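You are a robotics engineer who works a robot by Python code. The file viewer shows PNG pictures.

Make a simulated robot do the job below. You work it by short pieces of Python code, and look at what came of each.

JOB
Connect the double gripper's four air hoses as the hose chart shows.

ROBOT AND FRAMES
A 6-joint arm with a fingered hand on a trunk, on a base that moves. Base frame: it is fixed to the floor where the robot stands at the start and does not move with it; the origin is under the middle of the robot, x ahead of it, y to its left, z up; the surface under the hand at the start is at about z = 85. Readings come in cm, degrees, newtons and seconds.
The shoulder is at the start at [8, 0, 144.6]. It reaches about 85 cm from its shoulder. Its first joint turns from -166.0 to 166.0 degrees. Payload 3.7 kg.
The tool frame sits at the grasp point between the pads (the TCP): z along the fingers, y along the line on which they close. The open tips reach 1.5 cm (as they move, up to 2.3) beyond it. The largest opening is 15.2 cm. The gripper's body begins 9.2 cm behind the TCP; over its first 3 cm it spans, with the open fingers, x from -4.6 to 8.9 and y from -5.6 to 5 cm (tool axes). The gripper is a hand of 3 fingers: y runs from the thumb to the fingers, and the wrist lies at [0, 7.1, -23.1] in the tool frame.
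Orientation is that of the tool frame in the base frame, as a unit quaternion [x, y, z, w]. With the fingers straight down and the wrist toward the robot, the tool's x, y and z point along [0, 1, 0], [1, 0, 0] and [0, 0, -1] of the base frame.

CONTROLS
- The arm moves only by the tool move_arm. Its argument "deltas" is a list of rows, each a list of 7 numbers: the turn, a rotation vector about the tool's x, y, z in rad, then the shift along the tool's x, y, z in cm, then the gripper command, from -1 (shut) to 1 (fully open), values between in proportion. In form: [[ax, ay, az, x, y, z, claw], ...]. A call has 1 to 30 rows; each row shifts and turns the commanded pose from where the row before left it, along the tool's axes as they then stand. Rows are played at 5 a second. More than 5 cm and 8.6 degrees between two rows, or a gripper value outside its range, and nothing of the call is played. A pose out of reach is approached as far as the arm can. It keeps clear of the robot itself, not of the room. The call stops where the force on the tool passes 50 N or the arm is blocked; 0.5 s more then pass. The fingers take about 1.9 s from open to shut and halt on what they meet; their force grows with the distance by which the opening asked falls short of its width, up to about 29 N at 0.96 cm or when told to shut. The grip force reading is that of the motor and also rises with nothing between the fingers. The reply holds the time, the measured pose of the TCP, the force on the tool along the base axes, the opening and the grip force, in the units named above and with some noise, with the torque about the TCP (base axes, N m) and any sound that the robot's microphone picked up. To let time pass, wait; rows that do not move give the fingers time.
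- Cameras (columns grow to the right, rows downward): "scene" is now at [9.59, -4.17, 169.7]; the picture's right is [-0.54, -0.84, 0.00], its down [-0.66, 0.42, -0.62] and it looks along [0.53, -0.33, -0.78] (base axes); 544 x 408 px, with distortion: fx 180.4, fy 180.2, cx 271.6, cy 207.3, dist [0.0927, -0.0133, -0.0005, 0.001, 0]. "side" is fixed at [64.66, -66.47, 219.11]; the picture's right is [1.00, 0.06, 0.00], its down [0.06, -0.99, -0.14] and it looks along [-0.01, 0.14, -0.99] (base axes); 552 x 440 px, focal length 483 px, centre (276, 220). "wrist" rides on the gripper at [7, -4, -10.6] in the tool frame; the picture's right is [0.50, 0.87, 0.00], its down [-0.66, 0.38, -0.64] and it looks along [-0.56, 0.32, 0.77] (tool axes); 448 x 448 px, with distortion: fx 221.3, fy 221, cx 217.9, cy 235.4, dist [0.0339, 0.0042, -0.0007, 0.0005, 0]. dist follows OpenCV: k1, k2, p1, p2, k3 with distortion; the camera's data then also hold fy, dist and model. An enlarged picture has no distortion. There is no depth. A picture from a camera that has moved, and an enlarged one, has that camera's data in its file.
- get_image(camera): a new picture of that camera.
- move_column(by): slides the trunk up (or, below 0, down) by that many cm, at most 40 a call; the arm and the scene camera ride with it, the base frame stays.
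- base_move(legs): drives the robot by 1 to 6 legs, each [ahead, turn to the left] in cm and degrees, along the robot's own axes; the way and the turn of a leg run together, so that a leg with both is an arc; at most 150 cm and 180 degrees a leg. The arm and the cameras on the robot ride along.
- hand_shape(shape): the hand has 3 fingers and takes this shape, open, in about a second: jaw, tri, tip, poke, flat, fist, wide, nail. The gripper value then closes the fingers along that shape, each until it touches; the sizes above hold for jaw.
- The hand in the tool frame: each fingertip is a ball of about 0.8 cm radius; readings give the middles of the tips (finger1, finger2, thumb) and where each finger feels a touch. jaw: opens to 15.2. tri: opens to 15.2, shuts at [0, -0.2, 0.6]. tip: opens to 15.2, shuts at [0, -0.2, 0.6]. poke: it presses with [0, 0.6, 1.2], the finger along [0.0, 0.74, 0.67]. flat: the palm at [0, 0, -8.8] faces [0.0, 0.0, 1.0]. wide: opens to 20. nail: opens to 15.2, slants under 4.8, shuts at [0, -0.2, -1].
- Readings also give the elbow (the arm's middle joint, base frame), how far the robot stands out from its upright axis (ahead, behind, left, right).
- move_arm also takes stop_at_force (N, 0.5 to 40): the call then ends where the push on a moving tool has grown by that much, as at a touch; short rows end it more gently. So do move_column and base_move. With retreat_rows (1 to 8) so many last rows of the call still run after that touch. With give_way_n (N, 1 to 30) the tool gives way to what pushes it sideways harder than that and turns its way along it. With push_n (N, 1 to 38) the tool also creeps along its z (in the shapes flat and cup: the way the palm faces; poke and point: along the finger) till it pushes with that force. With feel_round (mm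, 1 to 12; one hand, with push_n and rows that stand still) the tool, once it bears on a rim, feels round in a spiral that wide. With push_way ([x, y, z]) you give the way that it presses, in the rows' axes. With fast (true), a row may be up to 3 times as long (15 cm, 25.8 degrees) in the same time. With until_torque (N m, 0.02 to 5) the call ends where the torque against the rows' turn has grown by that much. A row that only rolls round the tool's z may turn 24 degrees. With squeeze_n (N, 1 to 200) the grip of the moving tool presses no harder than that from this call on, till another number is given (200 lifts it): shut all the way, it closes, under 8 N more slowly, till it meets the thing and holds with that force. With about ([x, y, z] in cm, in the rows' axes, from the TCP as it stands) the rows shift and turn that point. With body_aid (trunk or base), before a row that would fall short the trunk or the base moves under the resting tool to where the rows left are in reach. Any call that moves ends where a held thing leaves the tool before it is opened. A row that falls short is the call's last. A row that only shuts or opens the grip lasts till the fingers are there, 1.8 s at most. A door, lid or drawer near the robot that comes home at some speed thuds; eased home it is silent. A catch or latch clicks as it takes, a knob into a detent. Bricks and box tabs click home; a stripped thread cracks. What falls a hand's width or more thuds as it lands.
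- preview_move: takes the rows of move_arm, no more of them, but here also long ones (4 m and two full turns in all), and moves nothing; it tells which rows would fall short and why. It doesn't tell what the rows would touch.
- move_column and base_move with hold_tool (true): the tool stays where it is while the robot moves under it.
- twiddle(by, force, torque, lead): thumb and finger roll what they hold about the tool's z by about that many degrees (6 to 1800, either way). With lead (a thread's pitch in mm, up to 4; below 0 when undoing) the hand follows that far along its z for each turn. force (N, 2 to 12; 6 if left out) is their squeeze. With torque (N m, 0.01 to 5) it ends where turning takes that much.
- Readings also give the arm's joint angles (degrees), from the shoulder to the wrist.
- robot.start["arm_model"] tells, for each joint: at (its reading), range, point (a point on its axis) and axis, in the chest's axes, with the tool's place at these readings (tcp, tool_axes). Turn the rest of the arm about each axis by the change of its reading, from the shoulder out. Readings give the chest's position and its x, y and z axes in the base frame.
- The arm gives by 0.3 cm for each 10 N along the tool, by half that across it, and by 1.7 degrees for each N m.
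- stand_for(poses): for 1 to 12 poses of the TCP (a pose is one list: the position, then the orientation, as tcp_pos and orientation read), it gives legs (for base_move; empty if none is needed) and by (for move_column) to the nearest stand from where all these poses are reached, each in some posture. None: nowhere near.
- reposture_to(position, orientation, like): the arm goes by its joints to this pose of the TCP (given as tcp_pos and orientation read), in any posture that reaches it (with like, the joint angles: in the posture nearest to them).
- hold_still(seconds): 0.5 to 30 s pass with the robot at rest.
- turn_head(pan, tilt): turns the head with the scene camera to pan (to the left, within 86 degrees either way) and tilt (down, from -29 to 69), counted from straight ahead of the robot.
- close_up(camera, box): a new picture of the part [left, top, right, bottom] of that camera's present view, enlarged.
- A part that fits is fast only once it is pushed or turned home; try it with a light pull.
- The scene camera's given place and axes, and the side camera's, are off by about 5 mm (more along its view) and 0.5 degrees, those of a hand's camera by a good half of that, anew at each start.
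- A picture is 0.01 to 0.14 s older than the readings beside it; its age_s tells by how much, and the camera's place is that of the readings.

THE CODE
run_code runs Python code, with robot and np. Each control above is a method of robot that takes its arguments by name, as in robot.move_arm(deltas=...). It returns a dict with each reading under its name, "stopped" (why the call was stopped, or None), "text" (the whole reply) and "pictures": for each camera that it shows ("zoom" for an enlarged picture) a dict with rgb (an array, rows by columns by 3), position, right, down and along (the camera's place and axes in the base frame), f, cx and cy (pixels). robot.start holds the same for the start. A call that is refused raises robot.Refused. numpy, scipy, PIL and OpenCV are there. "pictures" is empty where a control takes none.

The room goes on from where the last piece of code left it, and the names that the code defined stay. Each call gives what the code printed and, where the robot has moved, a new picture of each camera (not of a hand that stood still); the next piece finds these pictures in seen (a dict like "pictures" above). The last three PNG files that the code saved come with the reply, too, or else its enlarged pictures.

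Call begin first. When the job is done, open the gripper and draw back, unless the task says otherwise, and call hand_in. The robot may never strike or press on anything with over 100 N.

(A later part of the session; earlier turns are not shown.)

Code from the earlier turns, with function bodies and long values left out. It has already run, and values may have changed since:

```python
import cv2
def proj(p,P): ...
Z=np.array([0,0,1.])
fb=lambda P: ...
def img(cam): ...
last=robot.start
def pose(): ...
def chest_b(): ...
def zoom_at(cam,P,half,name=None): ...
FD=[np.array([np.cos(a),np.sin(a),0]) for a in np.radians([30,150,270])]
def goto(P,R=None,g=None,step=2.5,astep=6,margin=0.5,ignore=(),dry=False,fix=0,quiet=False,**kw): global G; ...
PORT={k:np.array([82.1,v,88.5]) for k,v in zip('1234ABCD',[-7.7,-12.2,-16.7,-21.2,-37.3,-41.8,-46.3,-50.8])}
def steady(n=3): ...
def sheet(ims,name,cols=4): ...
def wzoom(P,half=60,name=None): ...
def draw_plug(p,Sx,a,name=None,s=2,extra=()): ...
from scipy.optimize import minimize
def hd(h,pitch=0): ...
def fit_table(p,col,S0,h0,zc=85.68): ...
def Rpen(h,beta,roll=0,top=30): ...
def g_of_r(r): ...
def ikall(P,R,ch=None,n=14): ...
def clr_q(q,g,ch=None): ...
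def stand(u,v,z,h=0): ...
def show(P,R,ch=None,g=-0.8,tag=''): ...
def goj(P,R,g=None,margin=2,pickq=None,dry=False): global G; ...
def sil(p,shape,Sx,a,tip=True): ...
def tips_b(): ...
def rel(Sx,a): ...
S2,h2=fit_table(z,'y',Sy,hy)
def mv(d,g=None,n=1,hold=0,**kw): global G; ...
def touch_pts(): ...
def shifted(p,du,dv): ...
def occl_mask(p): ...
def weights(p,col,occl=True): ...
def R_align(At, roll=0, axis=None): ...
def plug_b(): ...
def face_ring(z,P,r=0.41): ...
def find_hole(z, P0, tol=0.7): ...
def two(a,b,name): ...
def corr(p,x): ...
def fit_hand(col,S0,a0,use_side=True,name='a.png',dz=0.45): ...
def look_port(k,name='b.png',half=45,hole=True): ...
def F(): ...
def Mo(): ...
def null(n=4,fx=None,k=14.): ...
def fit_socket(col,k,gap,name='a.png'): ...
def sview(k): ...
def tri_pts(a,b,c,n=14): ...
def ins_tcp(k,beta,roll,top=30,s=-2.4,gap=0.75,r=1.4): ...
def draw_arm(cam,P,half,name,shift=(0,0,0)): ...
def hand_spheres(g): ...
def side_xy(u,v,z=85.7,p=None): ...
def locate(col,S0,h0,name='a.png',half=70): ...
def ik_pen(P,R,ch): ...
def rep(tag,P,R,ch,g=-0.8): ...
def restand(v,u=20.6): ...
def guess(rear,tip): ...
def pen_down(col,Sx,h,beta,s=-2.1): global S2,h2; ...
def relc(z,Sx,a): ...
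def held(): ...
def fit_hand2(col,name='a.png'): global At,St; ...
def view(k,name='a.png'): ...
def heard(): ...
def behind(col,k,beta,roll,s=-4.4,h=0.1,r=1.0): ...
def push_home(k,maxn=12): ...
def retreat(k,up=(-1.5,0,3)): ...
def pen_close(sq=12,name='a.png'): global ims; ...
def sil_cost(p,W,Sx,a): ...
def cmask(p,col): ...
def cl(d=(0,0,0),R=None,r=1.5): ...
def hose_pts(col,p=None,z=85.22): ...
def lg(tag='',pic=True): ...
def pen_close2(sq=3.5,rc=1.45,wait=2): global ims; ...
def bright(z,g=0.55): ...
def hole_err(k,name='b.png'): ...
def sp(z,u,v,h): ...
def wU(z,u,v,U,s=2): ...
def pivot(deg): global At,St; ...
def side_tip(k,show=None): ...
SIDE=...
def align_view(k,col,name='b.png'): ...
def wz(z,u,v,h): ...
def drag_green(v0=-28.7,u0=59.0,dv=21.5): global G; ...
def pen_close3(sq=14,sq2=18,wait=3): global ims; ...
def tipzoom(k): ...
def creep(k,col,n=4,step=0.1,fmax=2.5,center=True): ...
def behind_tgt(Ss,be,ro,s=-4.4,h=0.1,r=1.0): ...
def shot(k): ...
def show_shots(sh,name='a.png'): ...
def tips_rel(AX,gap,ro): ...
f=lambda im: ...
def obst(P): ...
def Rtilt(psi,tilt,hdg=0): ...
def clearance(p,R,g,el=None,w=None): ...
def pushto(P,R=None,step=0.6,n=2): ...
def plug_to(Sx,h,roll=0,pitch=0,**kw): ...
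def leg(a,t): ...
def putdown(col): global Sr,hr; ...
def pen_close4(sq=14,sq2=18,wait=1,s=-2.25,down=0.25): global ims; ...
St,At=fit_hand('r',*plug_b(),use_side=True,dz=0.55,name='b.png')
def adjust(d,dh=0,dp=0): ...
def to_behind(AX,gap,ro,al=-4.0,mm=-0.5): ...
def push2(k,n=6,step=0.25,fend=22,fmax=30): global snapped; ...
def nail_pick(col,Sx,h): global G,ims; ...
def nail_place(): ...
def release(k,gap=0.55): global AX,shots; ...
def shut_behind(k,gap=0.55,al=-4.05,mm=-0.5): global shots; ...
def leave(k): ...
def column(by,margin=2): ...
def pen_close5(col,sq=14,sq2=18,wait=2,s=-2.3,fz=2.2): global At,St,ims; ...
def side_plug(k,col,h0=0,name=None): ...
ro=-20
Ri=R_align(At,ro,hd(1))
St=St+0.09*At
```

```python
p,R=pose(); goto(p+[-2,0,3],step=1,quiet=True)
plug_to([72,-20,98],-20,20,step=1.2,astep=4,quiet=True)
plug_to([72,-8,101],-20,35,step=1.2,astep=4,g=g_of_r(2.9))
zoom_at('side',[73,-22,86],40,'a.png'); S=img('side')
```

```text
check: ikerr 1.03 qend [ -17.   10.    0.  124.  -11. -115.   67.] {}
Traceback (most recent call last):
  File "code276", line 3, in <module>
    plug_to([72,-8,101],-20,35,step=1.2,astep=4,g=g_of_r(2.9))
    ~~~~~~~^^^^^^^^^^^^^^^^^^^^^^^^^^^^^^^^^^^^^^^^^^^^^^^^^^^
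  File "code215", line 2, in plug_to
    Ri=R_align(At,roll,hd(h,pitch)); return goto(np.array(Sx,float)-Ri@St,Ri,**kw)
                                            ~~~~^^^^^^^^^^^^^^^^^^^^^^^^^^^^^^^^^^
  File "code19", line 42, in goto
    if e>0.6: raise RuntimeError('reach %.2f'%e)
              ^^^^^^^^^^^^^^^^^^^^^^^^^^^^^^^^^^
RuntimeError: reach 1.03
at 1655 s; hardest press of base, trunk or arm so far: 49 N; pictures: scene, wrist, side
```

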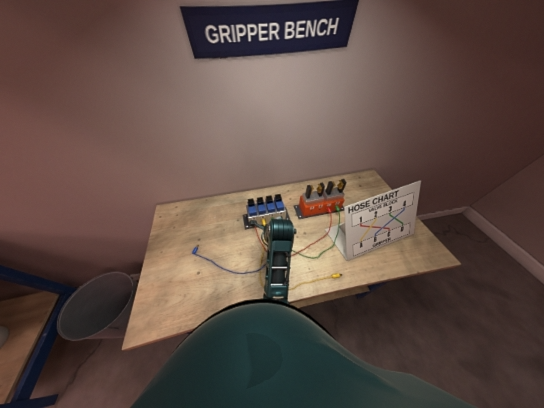

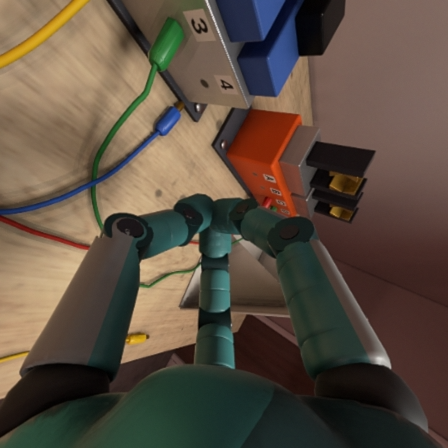

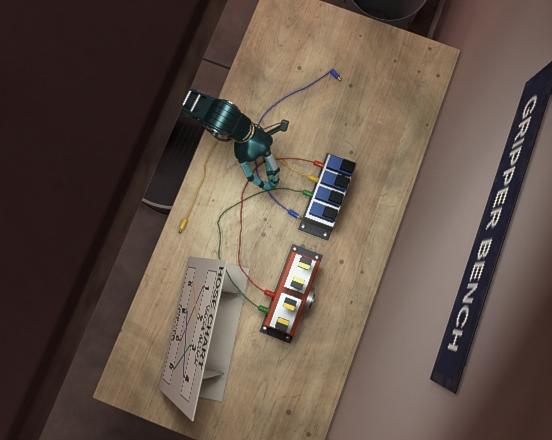

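```python
z=wzoom(np.array([78,-22.5,85.7]),60); Sr,hr=fit_table(z,'b',np.array([79.2,-22.8,85.68]),-15); draw_plug(z,Sr,hd(hr),'b.png')
H=hose_pts('b'); H=H[(H[:,0]>66)&(H[:,0]<76)&(H[:,1]<-12)&(H[:,1]>-26)]
for u in (75,74,73,72,70,68): print(u,np.median(H[abs(H[:,0]-u)<0.3],0).round(2))
Ph=np.median(H[abs(H[:,0]-73.8)<0.3],0); Rk=Rpen(-20,50); mid=np.array([-0.35,-0.2,0.6])
for dz in (1.0,3.0): rep('press',Ph+[0,0,dz]-Rk@mid,Rk,chest_b(),g=-1)
rep('end',Ph+[-4.5,-3,0.9]-Rk@mid,Rk,chest_b(),g=-1)
```

```text
plug shoulder [ 79.339 -22.668  85.68 ] heading -10.1 fill 0.80
75 [ 75.07 -21.63  85.22]
74 [ 74.02 -21.47  85.22]
73 [ 73.01 -21.13  85.22]
72 [ 71.96 -20.81  85.22]
70 [ 70.01 -19.99  85.22]
68 [ 67.99 -18.82  85.22]
   press (array([ 29.,  11.,   0.,  90.,  37., -92.,  40.]), {'table': (0.4, 8)})
   press (array([ 29.,  12.,   0.,  94.,  37., -95.,  43.]), {'table': (2.4, 8)})
   end (array([ 37.,   8.,   0.,  94.,  38., -97.,  34.]), {'table': (0.3, 8)})
at 1655 s; hardest press of base, trunk or arm so far: 49 N; pictures: b.png
```

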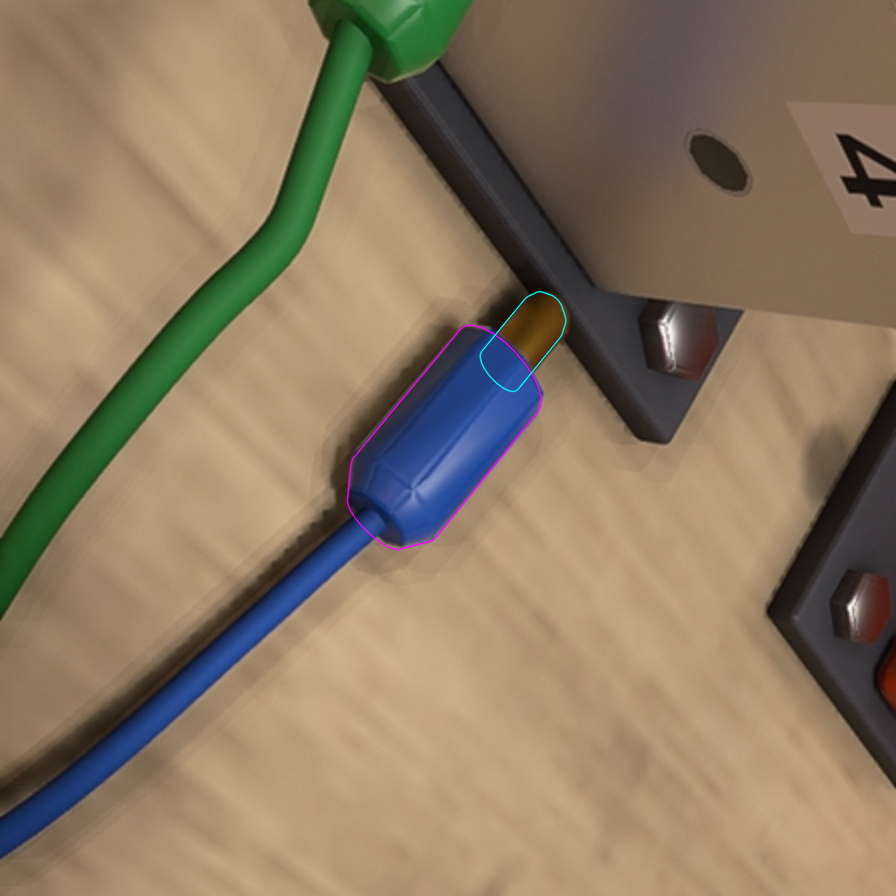

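```python
Ph=np.array([73.7,-21.15,85.22])
goto(Ph+[0,0,4.0]-Rk@mid,Rk,g=-0.97,step=1.2,astep=4,quiet=True); mv([0,0,0],hold=2,squeeze_n=6)
goto(Ph+[0,0,1.8]-Rk@mid,Rk,step=0.8,quiet=True,ignore=('table',))
mv([0,0,-1.3],n=10,stop_at_force=2); print(last['stopped'] is not None,pose()[0]+pose()[1]@mid,F())
ims=[]; lg('touch')
pushto(pose()[0]+[-4.3,-1.0,0],step=0.4); lg('dragged')
mv([0,0,2.5],g_of_r(2.9),n=3,hold=3); lg('up'); sheet(ims,'b.png',3)
Sr,hr=locate('b',Sr+[-4.3,-0.7,0],-8,'a.png',80)
```

```text
True [ 73.656 -21.185  86.122] [ 0.501 -0.263  1.1  ]
touch r [0.36 0.98 0.91] z [0.45 0.74 0.67] open 0.03 grip 5.7 F [ 0.5 -0.3  1.1] [None, None, None] sep 0.00 tipsep 1.67
  check: ikerr 0.00 qend [ 34.   6.   0.  97.  38. -96.  37.] {'table': (0.3, 4), 'plugs': (4.9, 1)}
[ 69.228 -22.114  86.91 ] [-0.149  0.477  1.4  ] None
dragged r [0.36 0.98 0.91] z [0.45 0.74 0.67] open 0.03 grip 5.7 F [-0.1  0.5  1.4] [None, None, None] sep 0.00 tipsep 1.67
up r [2.85 2.99 2.89] z [0.64 0.57 0.63] open 4.16 grip 0.0 F [-0.1 -0.1 -0. ] [None, None, None] sep 0.00 tipsep 5.13
plug shoulder [ 77.118 -24.281  85.68 ] heading -9.7 fill 0.83
at 1667 s; hardest press of base, trunk or arm so far: 49 N; pictures: scene, wrist, side, b.png, a.png
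```

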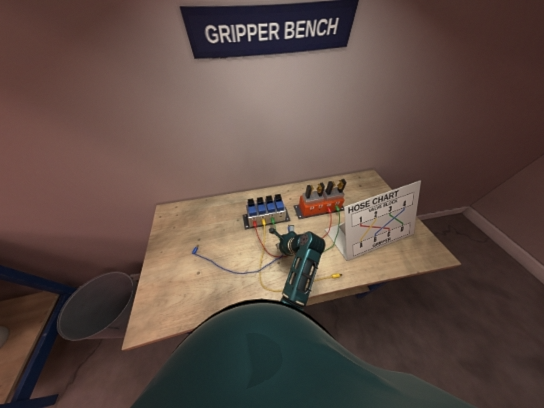

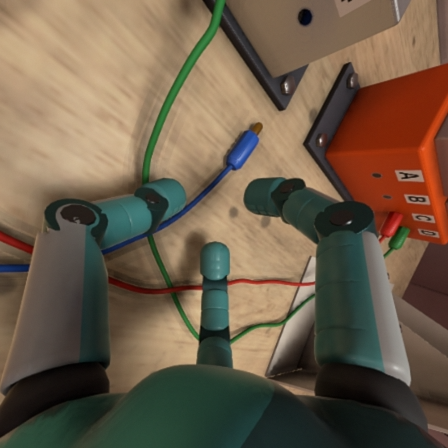

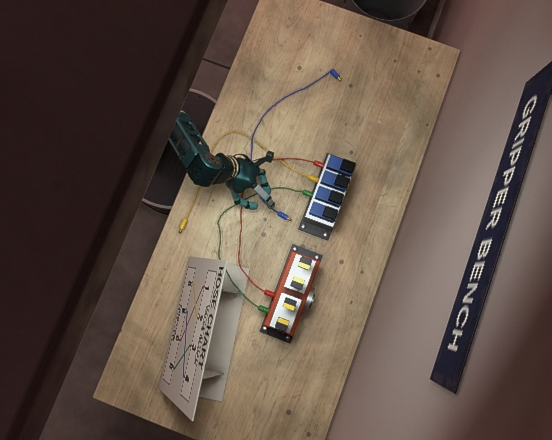

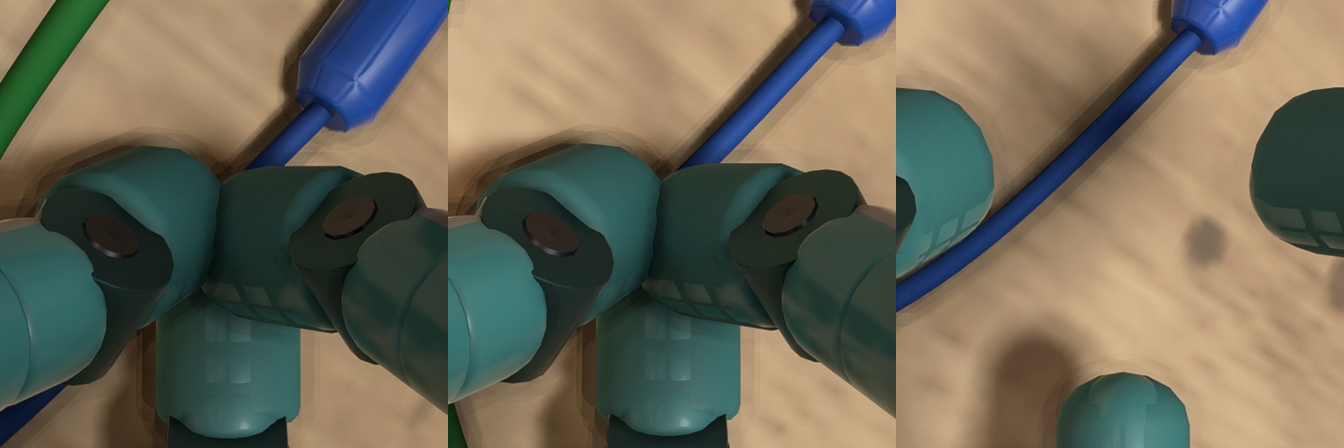

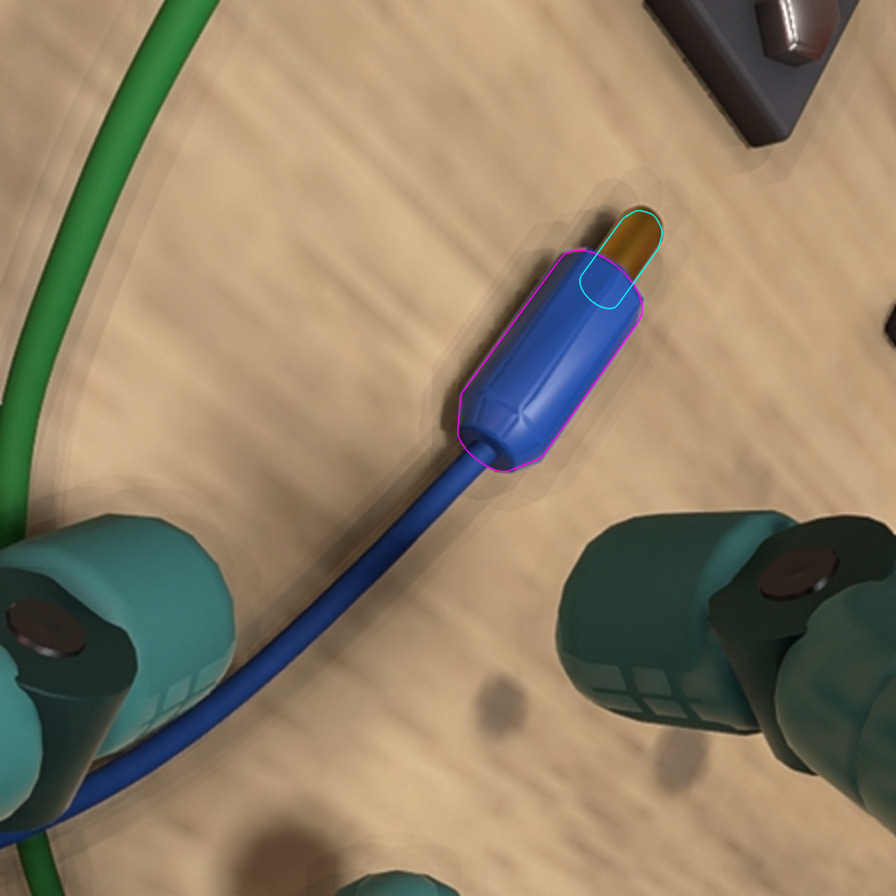

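```python
pen_down('b',Sr,hr,46,s=-2.3); cl((0,0,0),r=2.35)
```

```text
plug shoulder [ 76.915 -24.203  85.68 ] heading -9.7 fill 0.58
plug shoulder [ 77.039 -24.275  85.68 ] heading -10.3 fill 0.74
stopped
plug shoulder [ 76.96  -24.306  85.68 ] heading -8.5 fill 0.80
tips rel [[0.16, 0.03, 2.73], [-2.42, -1.75, 0.41], [-2.37, 2.26, 0.38]] [None, None, [-0.57, -2.49, 1.52]] [ 0.46  -0.066  0.62 ]
clear [0 0 0] 0.0 {'table': (0.2, 4), 'valve': (3.9, 0)}
at 1673 s; hardest press of base, trunk or arm so far: 49 N; pictures: scene, wrist, side, a.png
```

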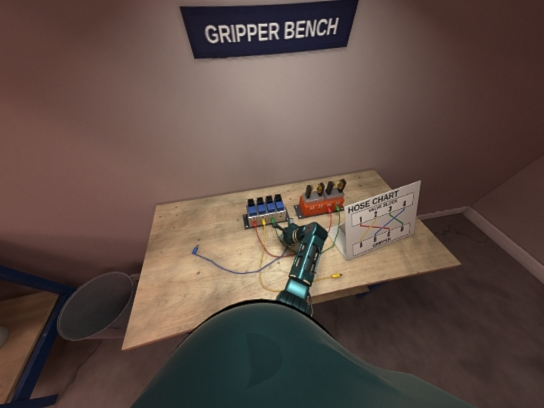

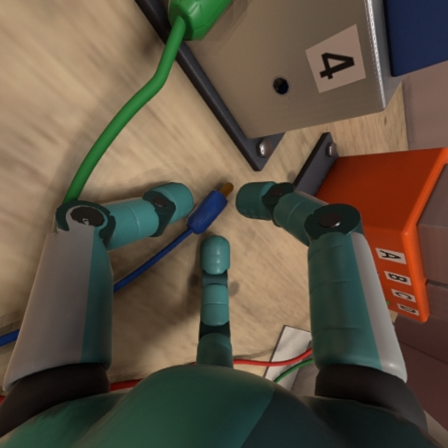

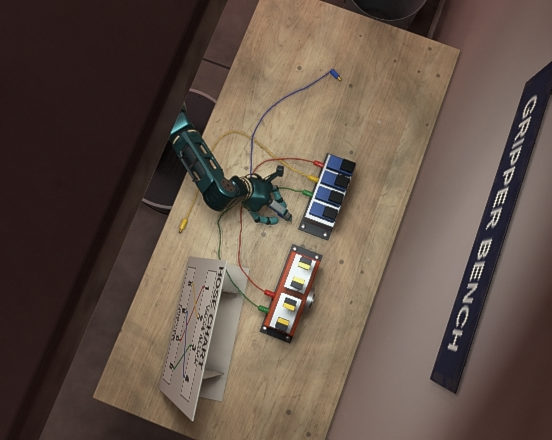

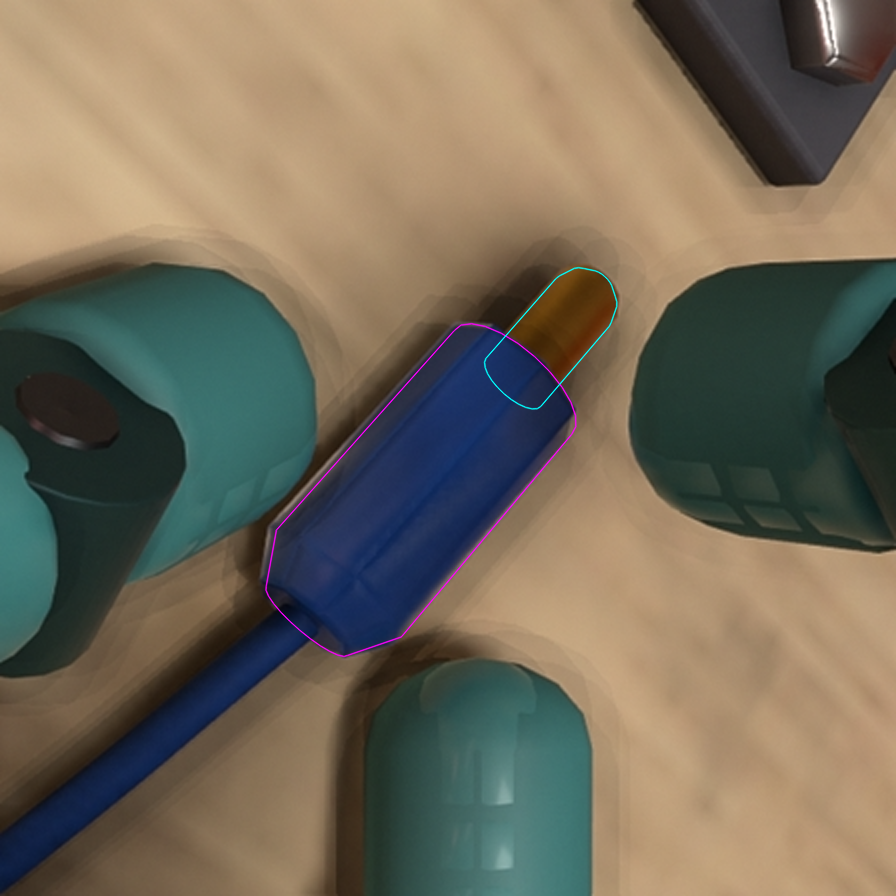

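```python
SQ=18
def regrip():
    global SQ
    f=last['grip_force']; new=SQ
    if f>11.5 and SQ>10: new=9.5
    elif f<6 and SQ<18: new=18
    if new!=SQ: SQ=new; mv([0,0,0],hold=2,squeeze_n=SQ); print('   squeeze ->',SQ,last['grip_force'])
def pen_close5(col,sq=14,sq2=18,wait=3,s=-2.3,fz=2.2):
    global ims,St,At,SQ
    ims=[]; z=wzoom(S2-hd(h2),60); p,R=z['tool']; T=p+np.array(last['fingertips'])@R.T; zc=T[1:,2].mean()-0.32
    S3,h3=fit_table(z,col,S2,h2,zc); a=hd(h3); l=np.cross(Z,a); rr=np.array(relc(z,S3,a)); print(rr.tolist())
    mv(-(rr[1,1]+rr[2,1])/2*l+[0,0,-0.1],g_of_r(1.85),hold=4,squeeze_n=6); steady(1)
    z=wzoom(S3-a,60); S3,h3=fit_table(z,col,S3,h3,zc); rr=np.array(relc(z,S3,hd(h3))); print(rr.tolist())
    mv((s-(rr[1,0]+rr[2,0])/2)*a-(rr[1,1]+rr[2,1])/2*l*0.5+[0,0,-0.15],n=1,hold=3)
    for i in range(5):
        if F()[2]>=fz: break
        mv([0,0,-0.12],hold=3)
    print('extra steps',i); lg('a')
    mv([0,0,0],-1,hold=6,squeeze_n=sq); lg('shut')
    mv([0,0,0],hold=5,squeeze_n=sq2); lg('sq2'); SQ=sq2
    mv([0,0,1.4],n=6,hold=1); lg('up')
    for i in range(wait): regrip(); steady(5); lg()
    sheet(ims[-8:],'a.png',4)
    if sum(t is not None for t in touch_pts())<2: print('MISSED'); return
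    St=np.array([0.35,0.3,2.35]); At=np.cos(np.radians(46))*Z+np.sin(np.radians(46))*FD[0]
    St,At=fit_hand(col,*plug_b(),use_side=False,dz=0.6,name='b.png'); print('beta',np.degrees(np.arccos(At[2])))
pen_close5('b')
```

```text
plug shoulder [ 76.923 -24.263  85.752] heading -8.1 fill 0.78
[[0.2, -0.01, 2.65], [-2.39, -1.77, 0.34], [-2.31, 2.24, 0.3]]
plug shoulder [ 76.913 -24.415  85.752] heading -11.8 fill 0.70
[[-0.46, 0.14, 1.98], [-2.01, -1.17, 0.46], [-2.11, 1.5, 0.45]]
extra steps 1
a r [1.6  1.61 1.68] z [0.55 0.51 0.56] open 2.0 grip 0.9 F [0.8 0.2 3.1] [None, [-1.22, 0.19, 0.7], [-0.52, -1.57, 1.26]] sep 1.98 tipsep 2.83
shut r [0.34 1.11 1.35] z [0.03 0.42 0.34] open 1.7 grip 14.3 F [0.1 0.2 4.4] [[0.12, 0.02, 0.76], [-0.89, 0.13, 0.73], [-0.45, -0.95, 0.54]] sep 1.18 tipsep 2.10
sq2 r [0.34 1.11 1.28] z [0.03 0.42 0.39] open 1.62 grip 17.9 F [-0.   0.   4.9] [[0.15, -0.14, 0.73], [-1.01, 0.06, 0.89], [-0.3, -0.92, 0.58]] sep 1.25 tipsep 2.06
up r [0.34 1.11 1.28] z [0.03 0.42 0.39] open 1.65 grip 18.0 F [ 0.5 -1.2 -0.3] [[-0.13, -0.02, 0.61], [-0.94, 0.15, 0.55], [-0.35, -0.95, 0.5]] sep 1.25 tipsep 2.06
   squeeze -> 9.5 9.5
 r [0.38 1.25 1.28] z [0.01 0.39 0.53] open 1.55 grip 9.2 F [ 0.  -0.2 -0.1] [None, [-0.86, 0.09, 0.57], [-0.42, -0.87, 0.53]] sep 1.06 tipsep 2.18
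 r [0.41 1.25 1.33] z [-0.06  0.39  0.45] open 1.69 grip 9.4 F [ 0.1 -0.2 -0.2] [None, [-0.86, 0.12, 0.63], [-0.43, -0.87, 0.62]] sep 1.08 tipsep 2.21
 r [0.41 1.25 1.33] z [-0.06  0.39  0.45] open 1.71 grip 9.5 F [-0.2  0.1  0. ] [None, [-0.83, 0.1, 0.63], [-0.42, -0.91, 0.6]] sep 1.09 tipsep 2.21
in hand: S [ 76.647 -24.458  86.785] heading -10.2 pitch -1.4 tool S [0.397 0.342 2.292] a [0.613 0.348 0.709] shift [0.207 0.089]
   tips rel [[-1.74, 0.14, 1.58], [-2.19, -0.94, 0.49], [-2.13, 1.26, 0.48]]
beta 44.86018511490521
at 1691 s; hardest press of base, trunk or arm so far: 49 N; pictures: scene, wrist, side, a.png, b.png
```

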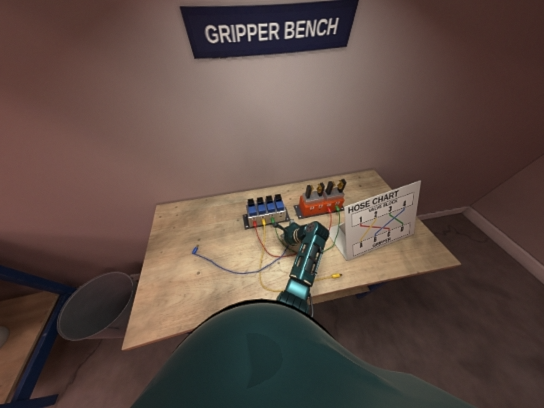

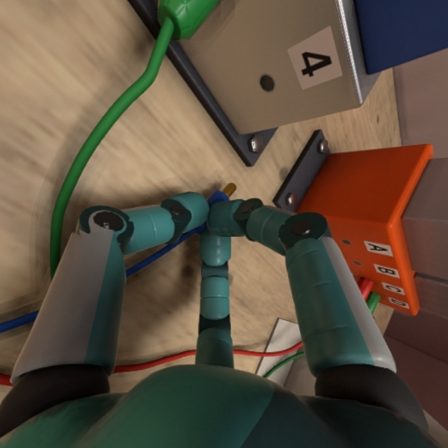

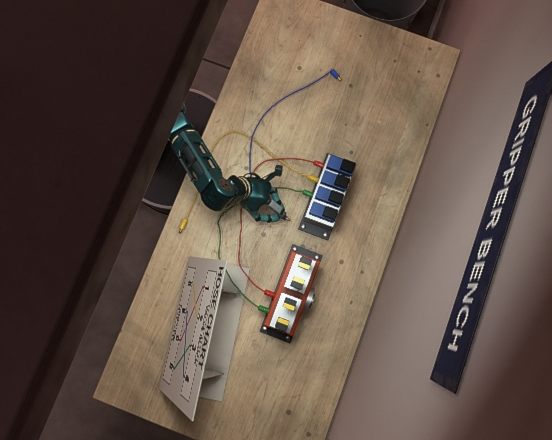

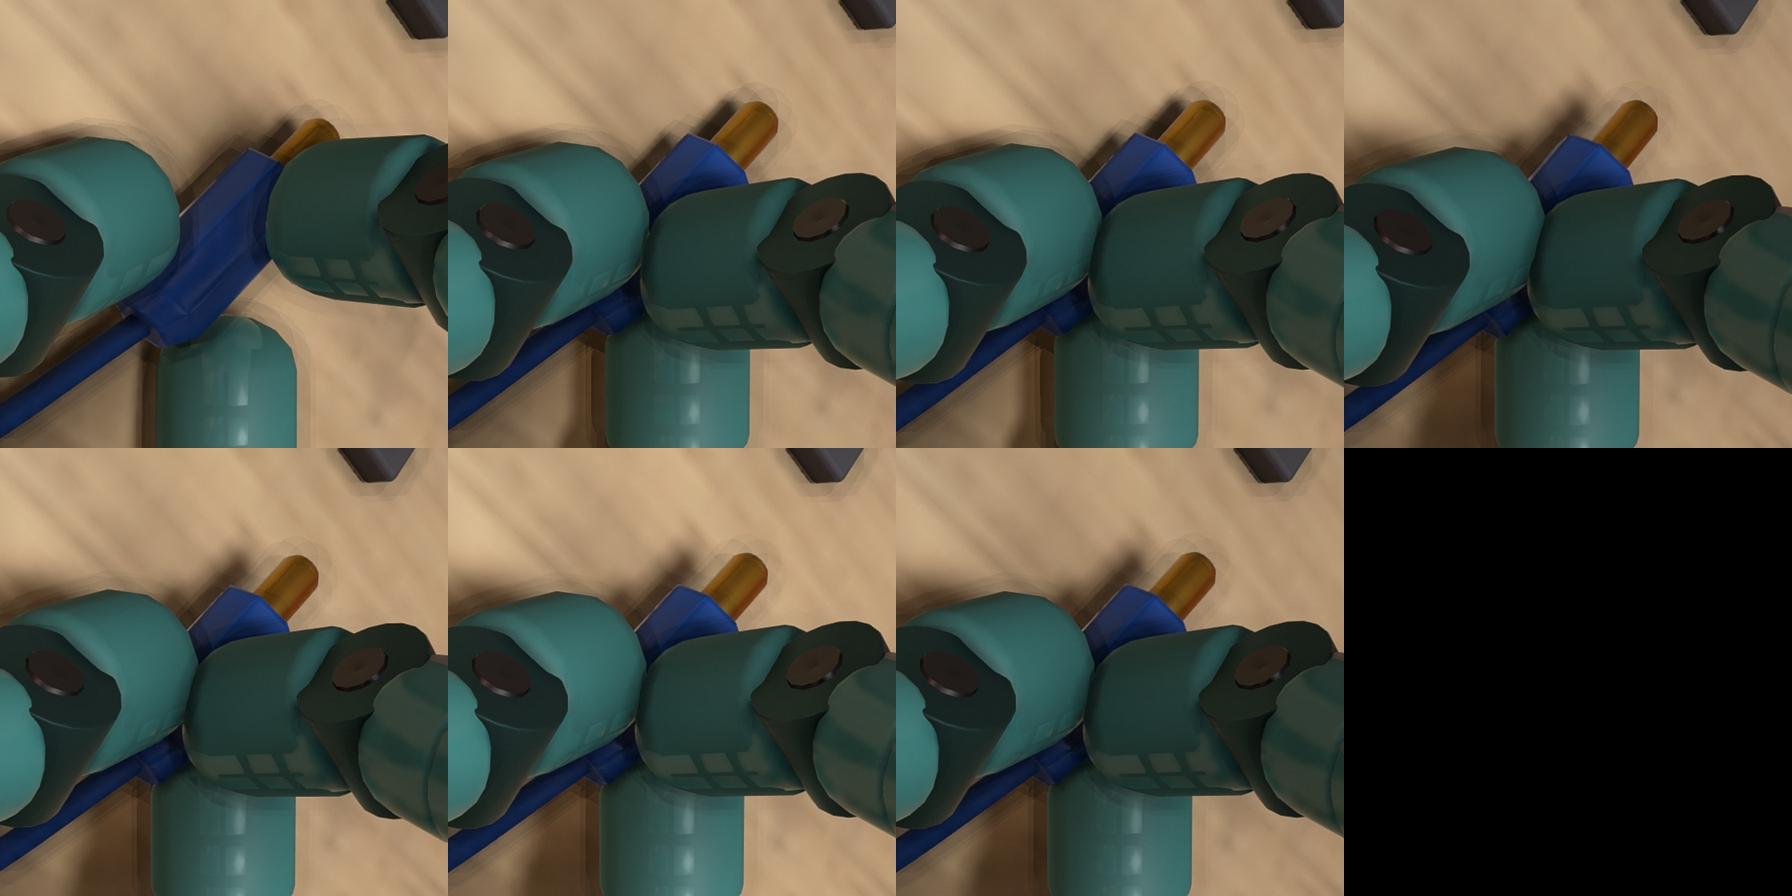

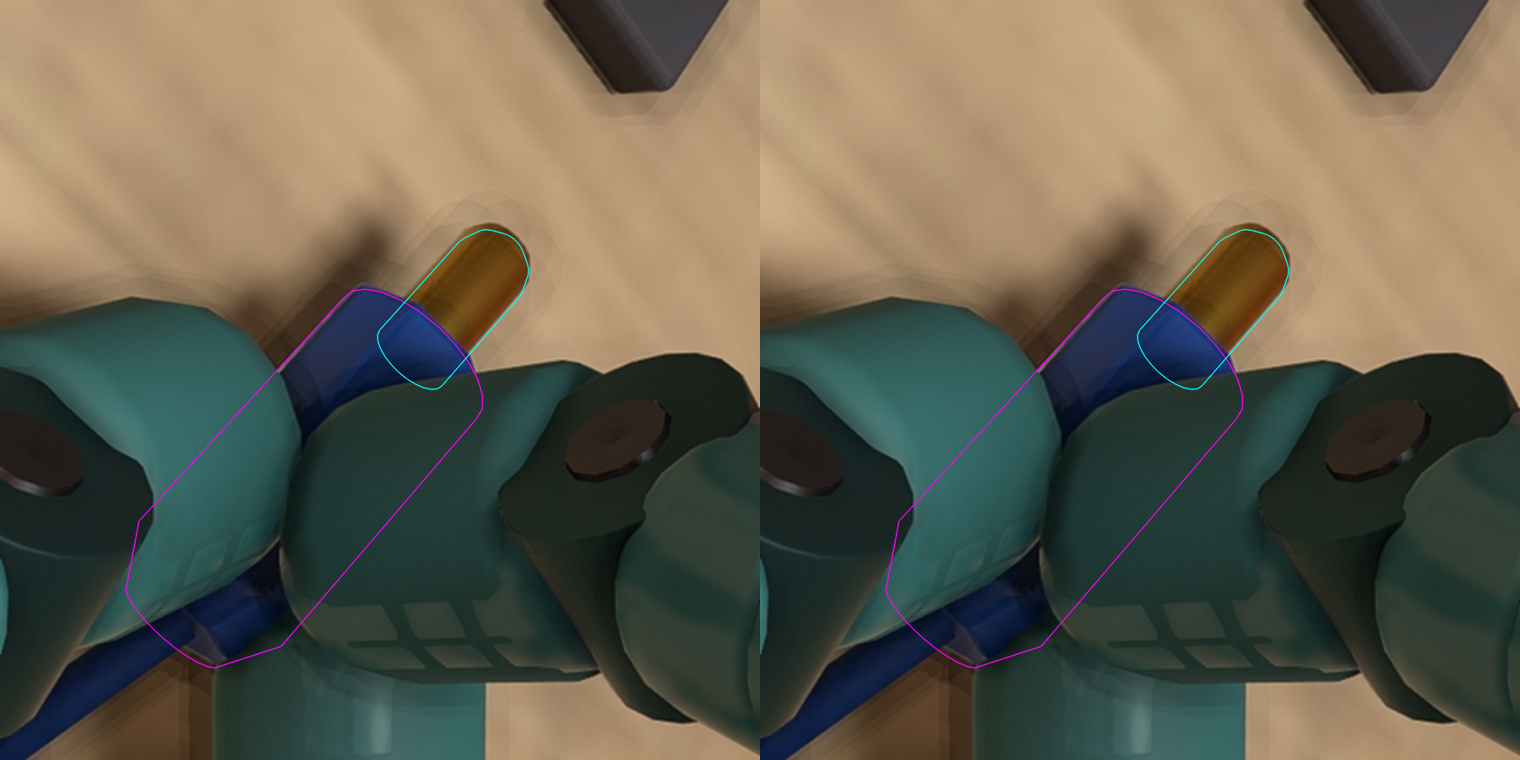

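```python
St=St+0.05*At
mv([0,0,2.5],n=4)
plug_to([77.5,-22.5,90.3],-4,-12,step=0.7,astep=3,quiet=True); regrip()
plug_to([79.2,-20.85,90.05],0.5,ro,step=0.5,astep=3,margin=1.0,quiet=True); regrip()
steady(1); ims=[]; lg(pic=False); hh,e,dc=align_view('4','b')
```

```text
r [0.41 1.2  1.33] z [-0.06  0.38  0.45] open 1.67 grip 8.9 F [ 0.1  0.1 -0.1] [None, [-0.86, 0.08, 0.56], [-0.46, -0.91, 0.63]] sep 1.07 tipsep 2.21
   side fit: heading 1.7 gap 0.88 dV tip 0.11 dV pinch 0.21
   wrist: hole-tip [0.838 0.066 0.149] at side gap [0.88  0.054 0.088] heading 0.5 pitch 0.1 score 0.9
at 1696 s; hardest press of base, trunk or arm so far: 49 N; pictures: scene, wrist, side, b.png
```

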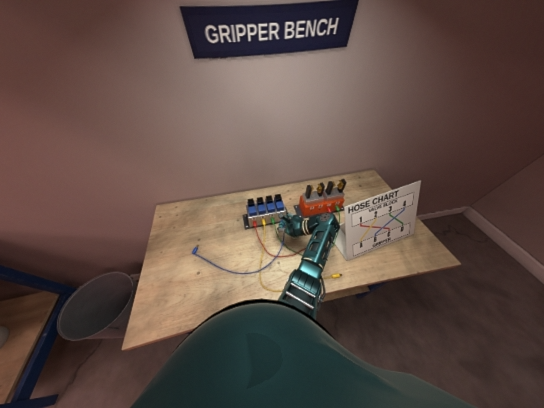

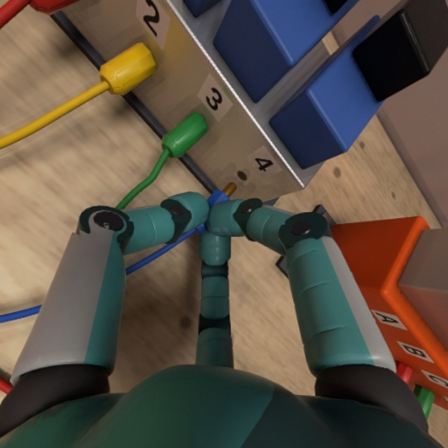

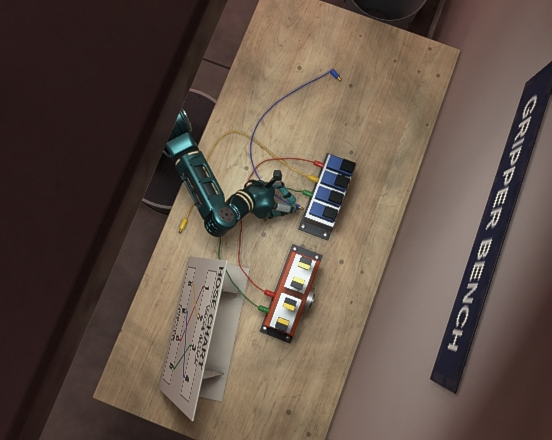

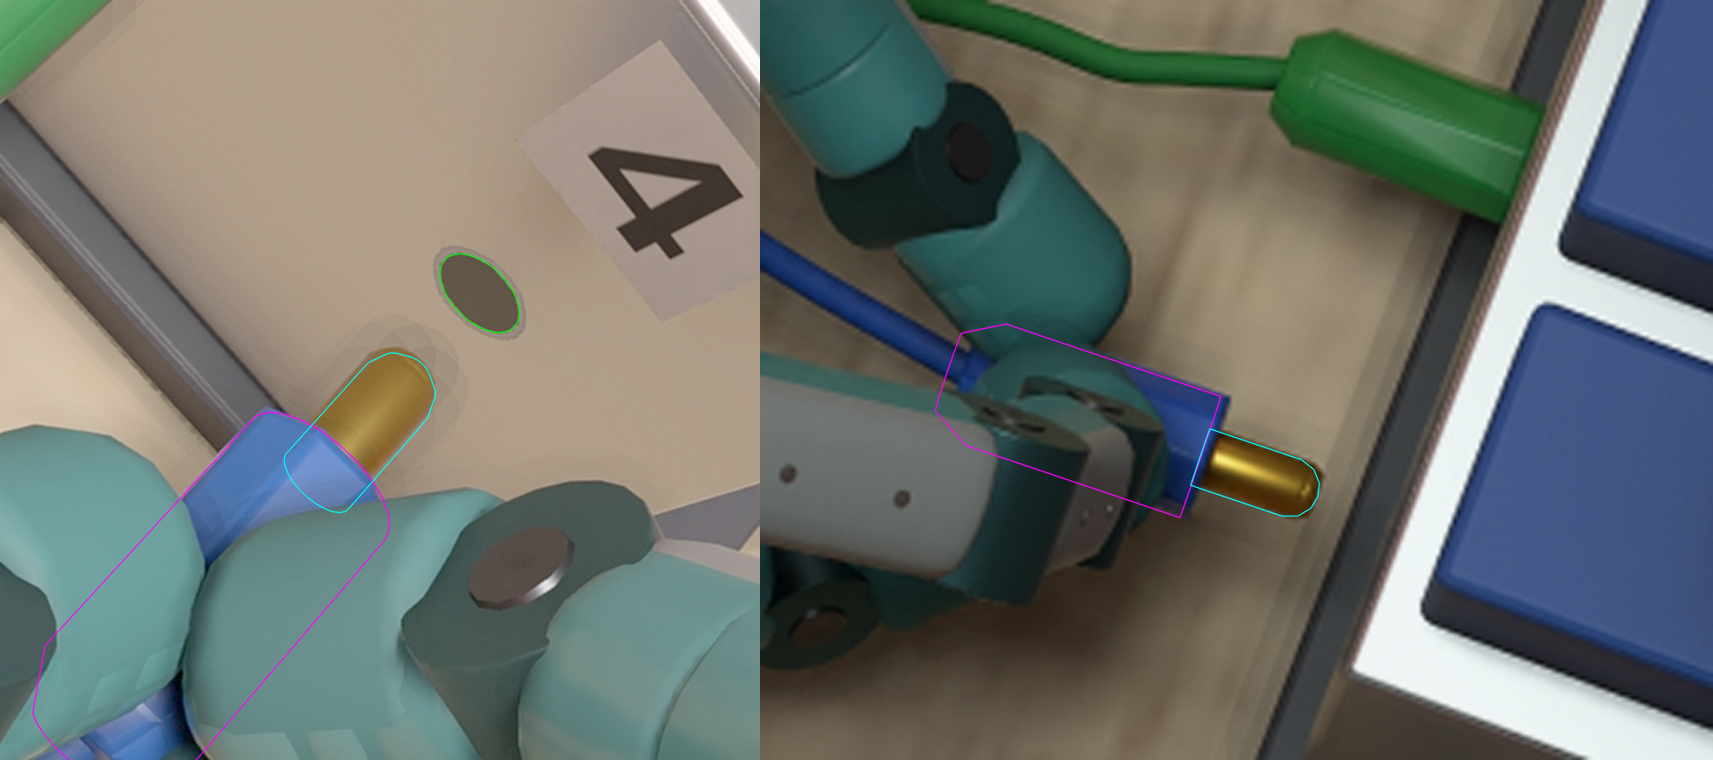

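```python
adjust([0.5,0.08,0.06],-0.7); hh,e,dc=align_view('4','b'); print(last['opening'],last['grip_force'])
creep('4','b',4,fmax=1.8)
```

```text
side fit: heading 0.4 gap 0.29 dV tip 0.02 dV pinch 0.05
   wrist: hole-tip [0.064 0.053 0.449] at side gap [ 0.288 -0.021  0.1  ] heading 0.0 pitch -0.0 score 1.0
1.68 9.8
0 [ 77.684 -21.083  91.26 ] F [ 0.1 -0.1 -0.1] 10.0 [False, True, True] []
   side fit: heading 0.8 gap 0.21 dV tip -0.08 dV pinch -0.03
1 [ 77.814 -21.231  91.29 ] F [ 0.2 -0.  -0.3] 9.0 [False, True, True] []
   side fit: heading 0.1 gap 0.15 dV tip 0.08 dV pinch 0.08
2 [ 77.969 -21.057  91.17 ] F [ 0.1  0.3 -0.5] 9.5 [False, True, True] []
   side fit: heading 1.6 gap 0.06 dV tip -0.06 dV pinch 0.05
3 [ 78.042 -21.191  91.35 ] F [ 0.3 -0.1 -0. ] 9.3 [False, True, True] []
   side fit: heading 0.2 gap -0.09 dV tip 0.00 dV pinch 0.02
at 1704 s; hardest press of base, trunk or arm so far: 49 N; pictures: scene, wrist, side, b.png, a.png
```

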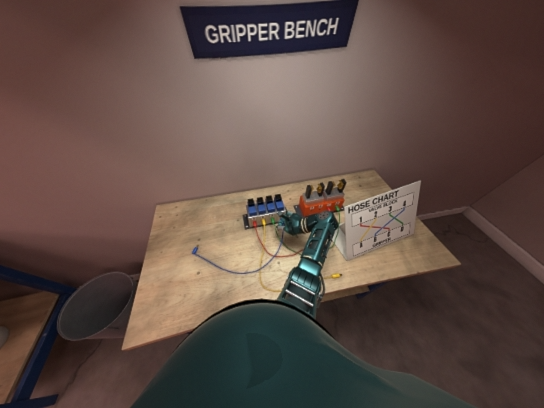

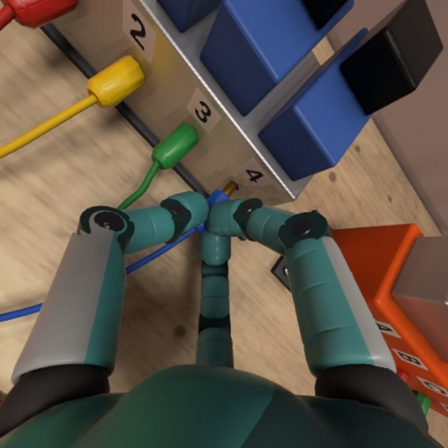

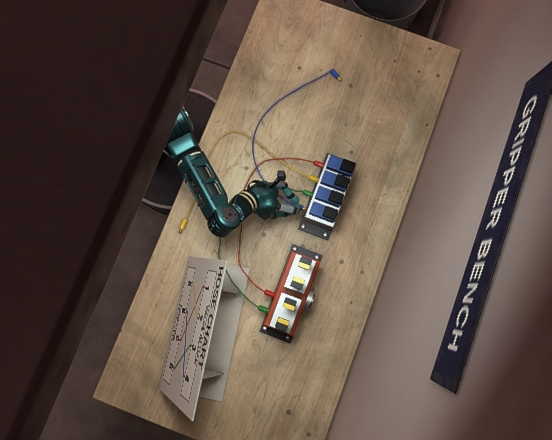

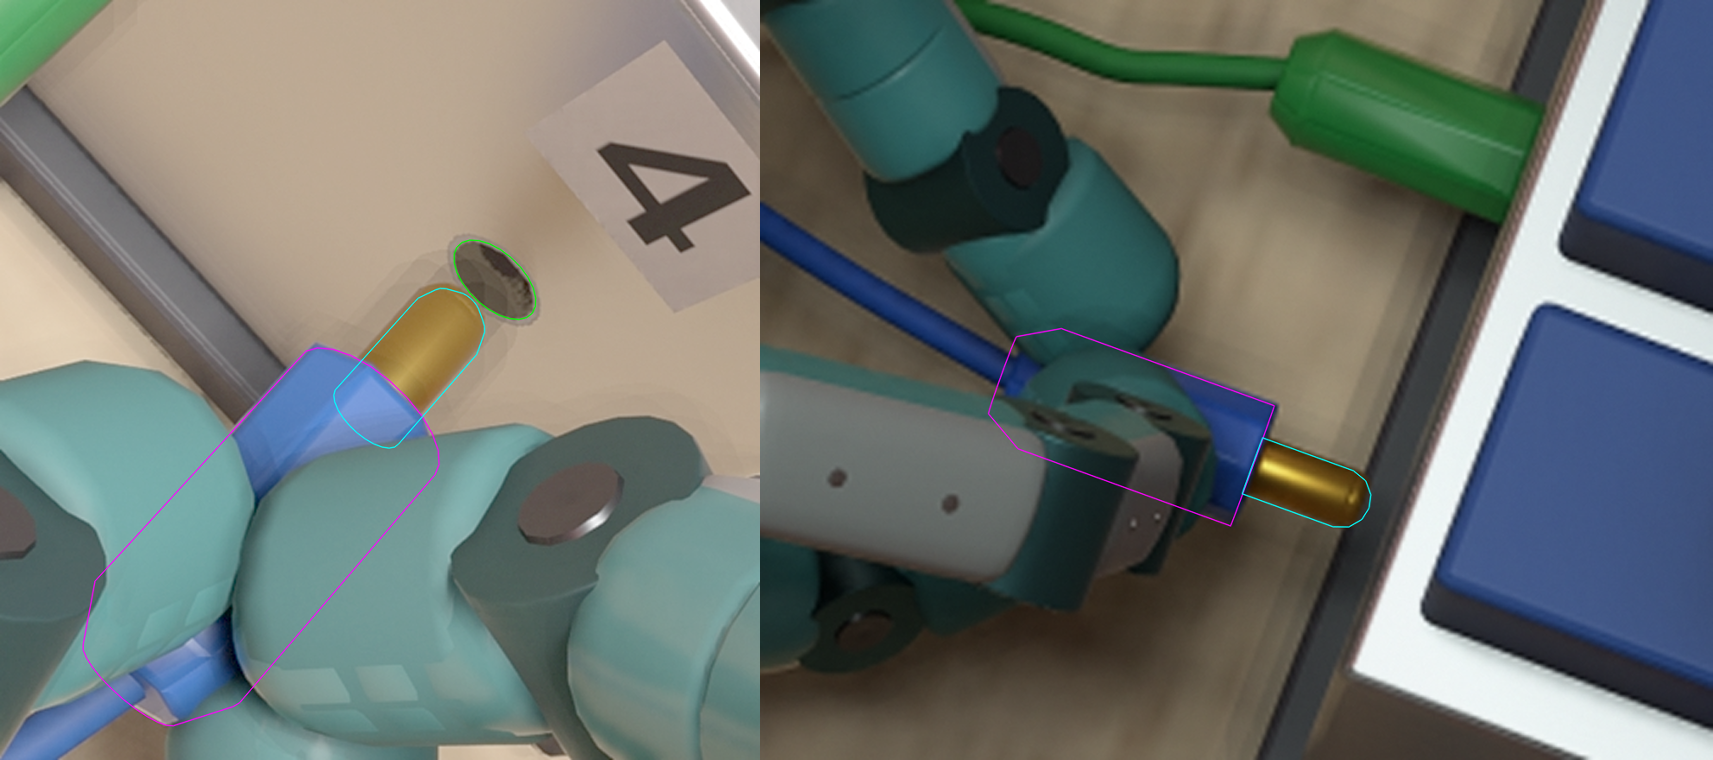

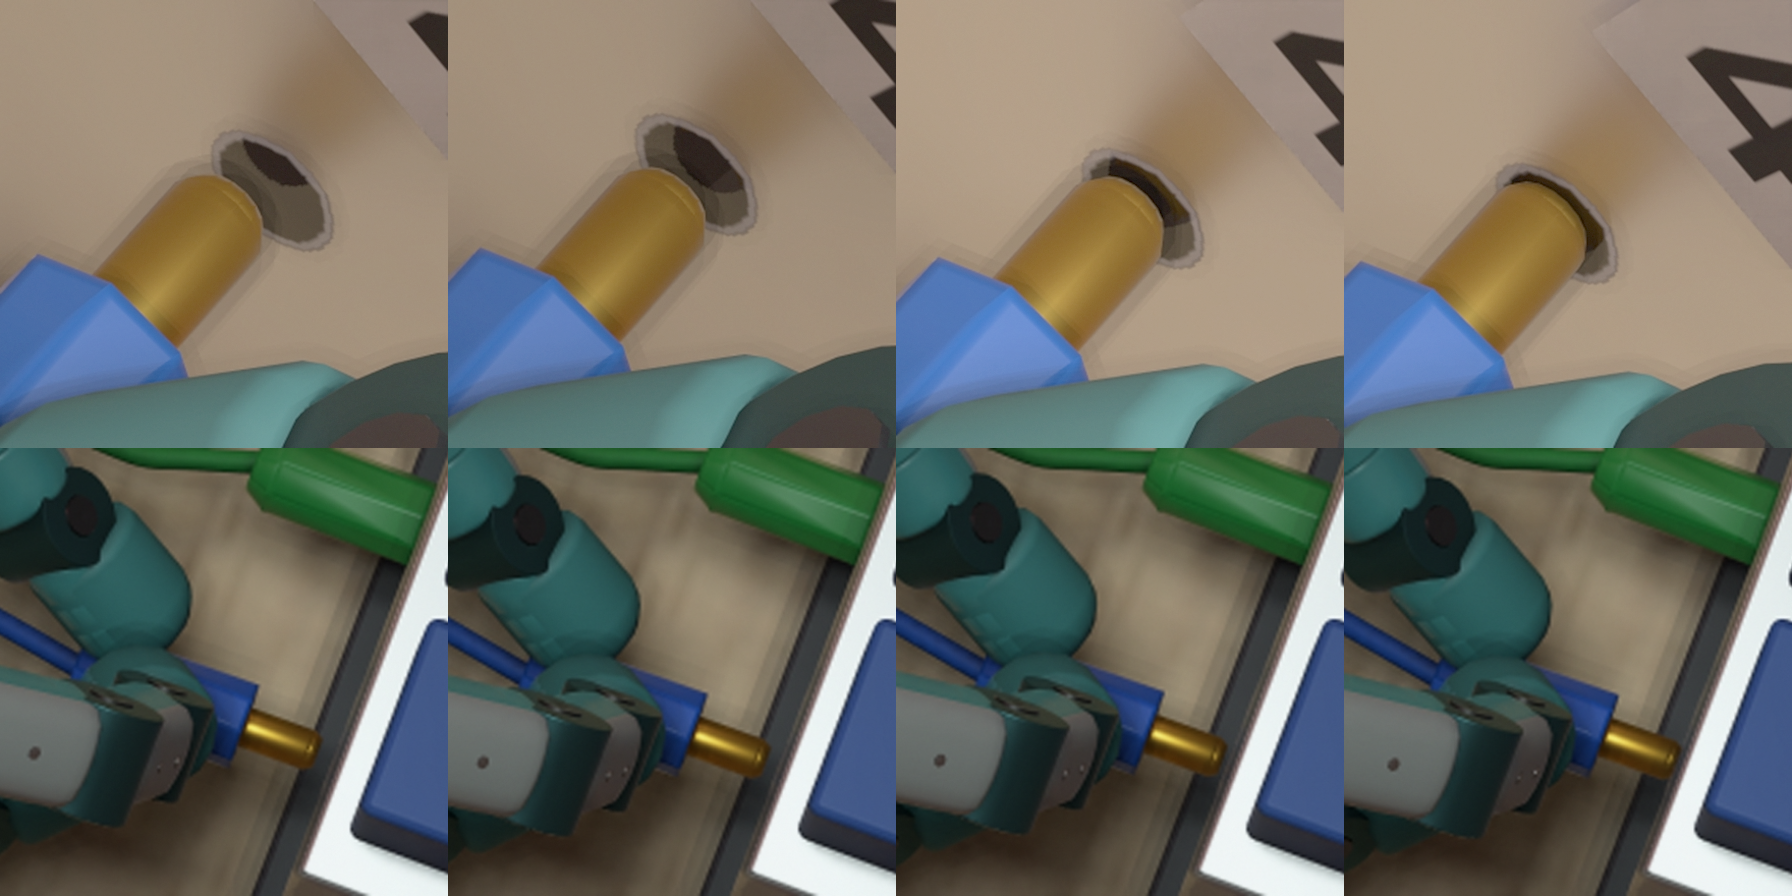

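```python
mv([0,-0.05,0.0],hold=1); creep('4','b',4,step=0.11,fmax=2.2,center=False); print(last['opening'])
```

```text
0 [ 78.192 -21.134  91.12 ] F [-0.1 -0.1  0.2] 9.7 [False, True, True] []
   side fit: heading -0.2 gap -0.22 dV tip 0.09 dV pinch 0.08
1 [ 78.245 -21.17   91.14 ] F [-1.   0.1 -0.1] 4.7 [False, True, True] []
   side fit: heading -0.3 gap -0.31 dV tip 0.08 dV pinch 0.06
2 [ 78.32  -21.209  91.22 ] F [-2.3 -0.3  0. ] 9.6 [False, True, True] []
   side fit: heading -1.3 gap -0.41 dV tip 0.09 dV pinch 0.00
1.34
at 1709 s; hardest press of base, trunk or arm so far: 49 N; pictures: scene, wrist, side, a.png
```

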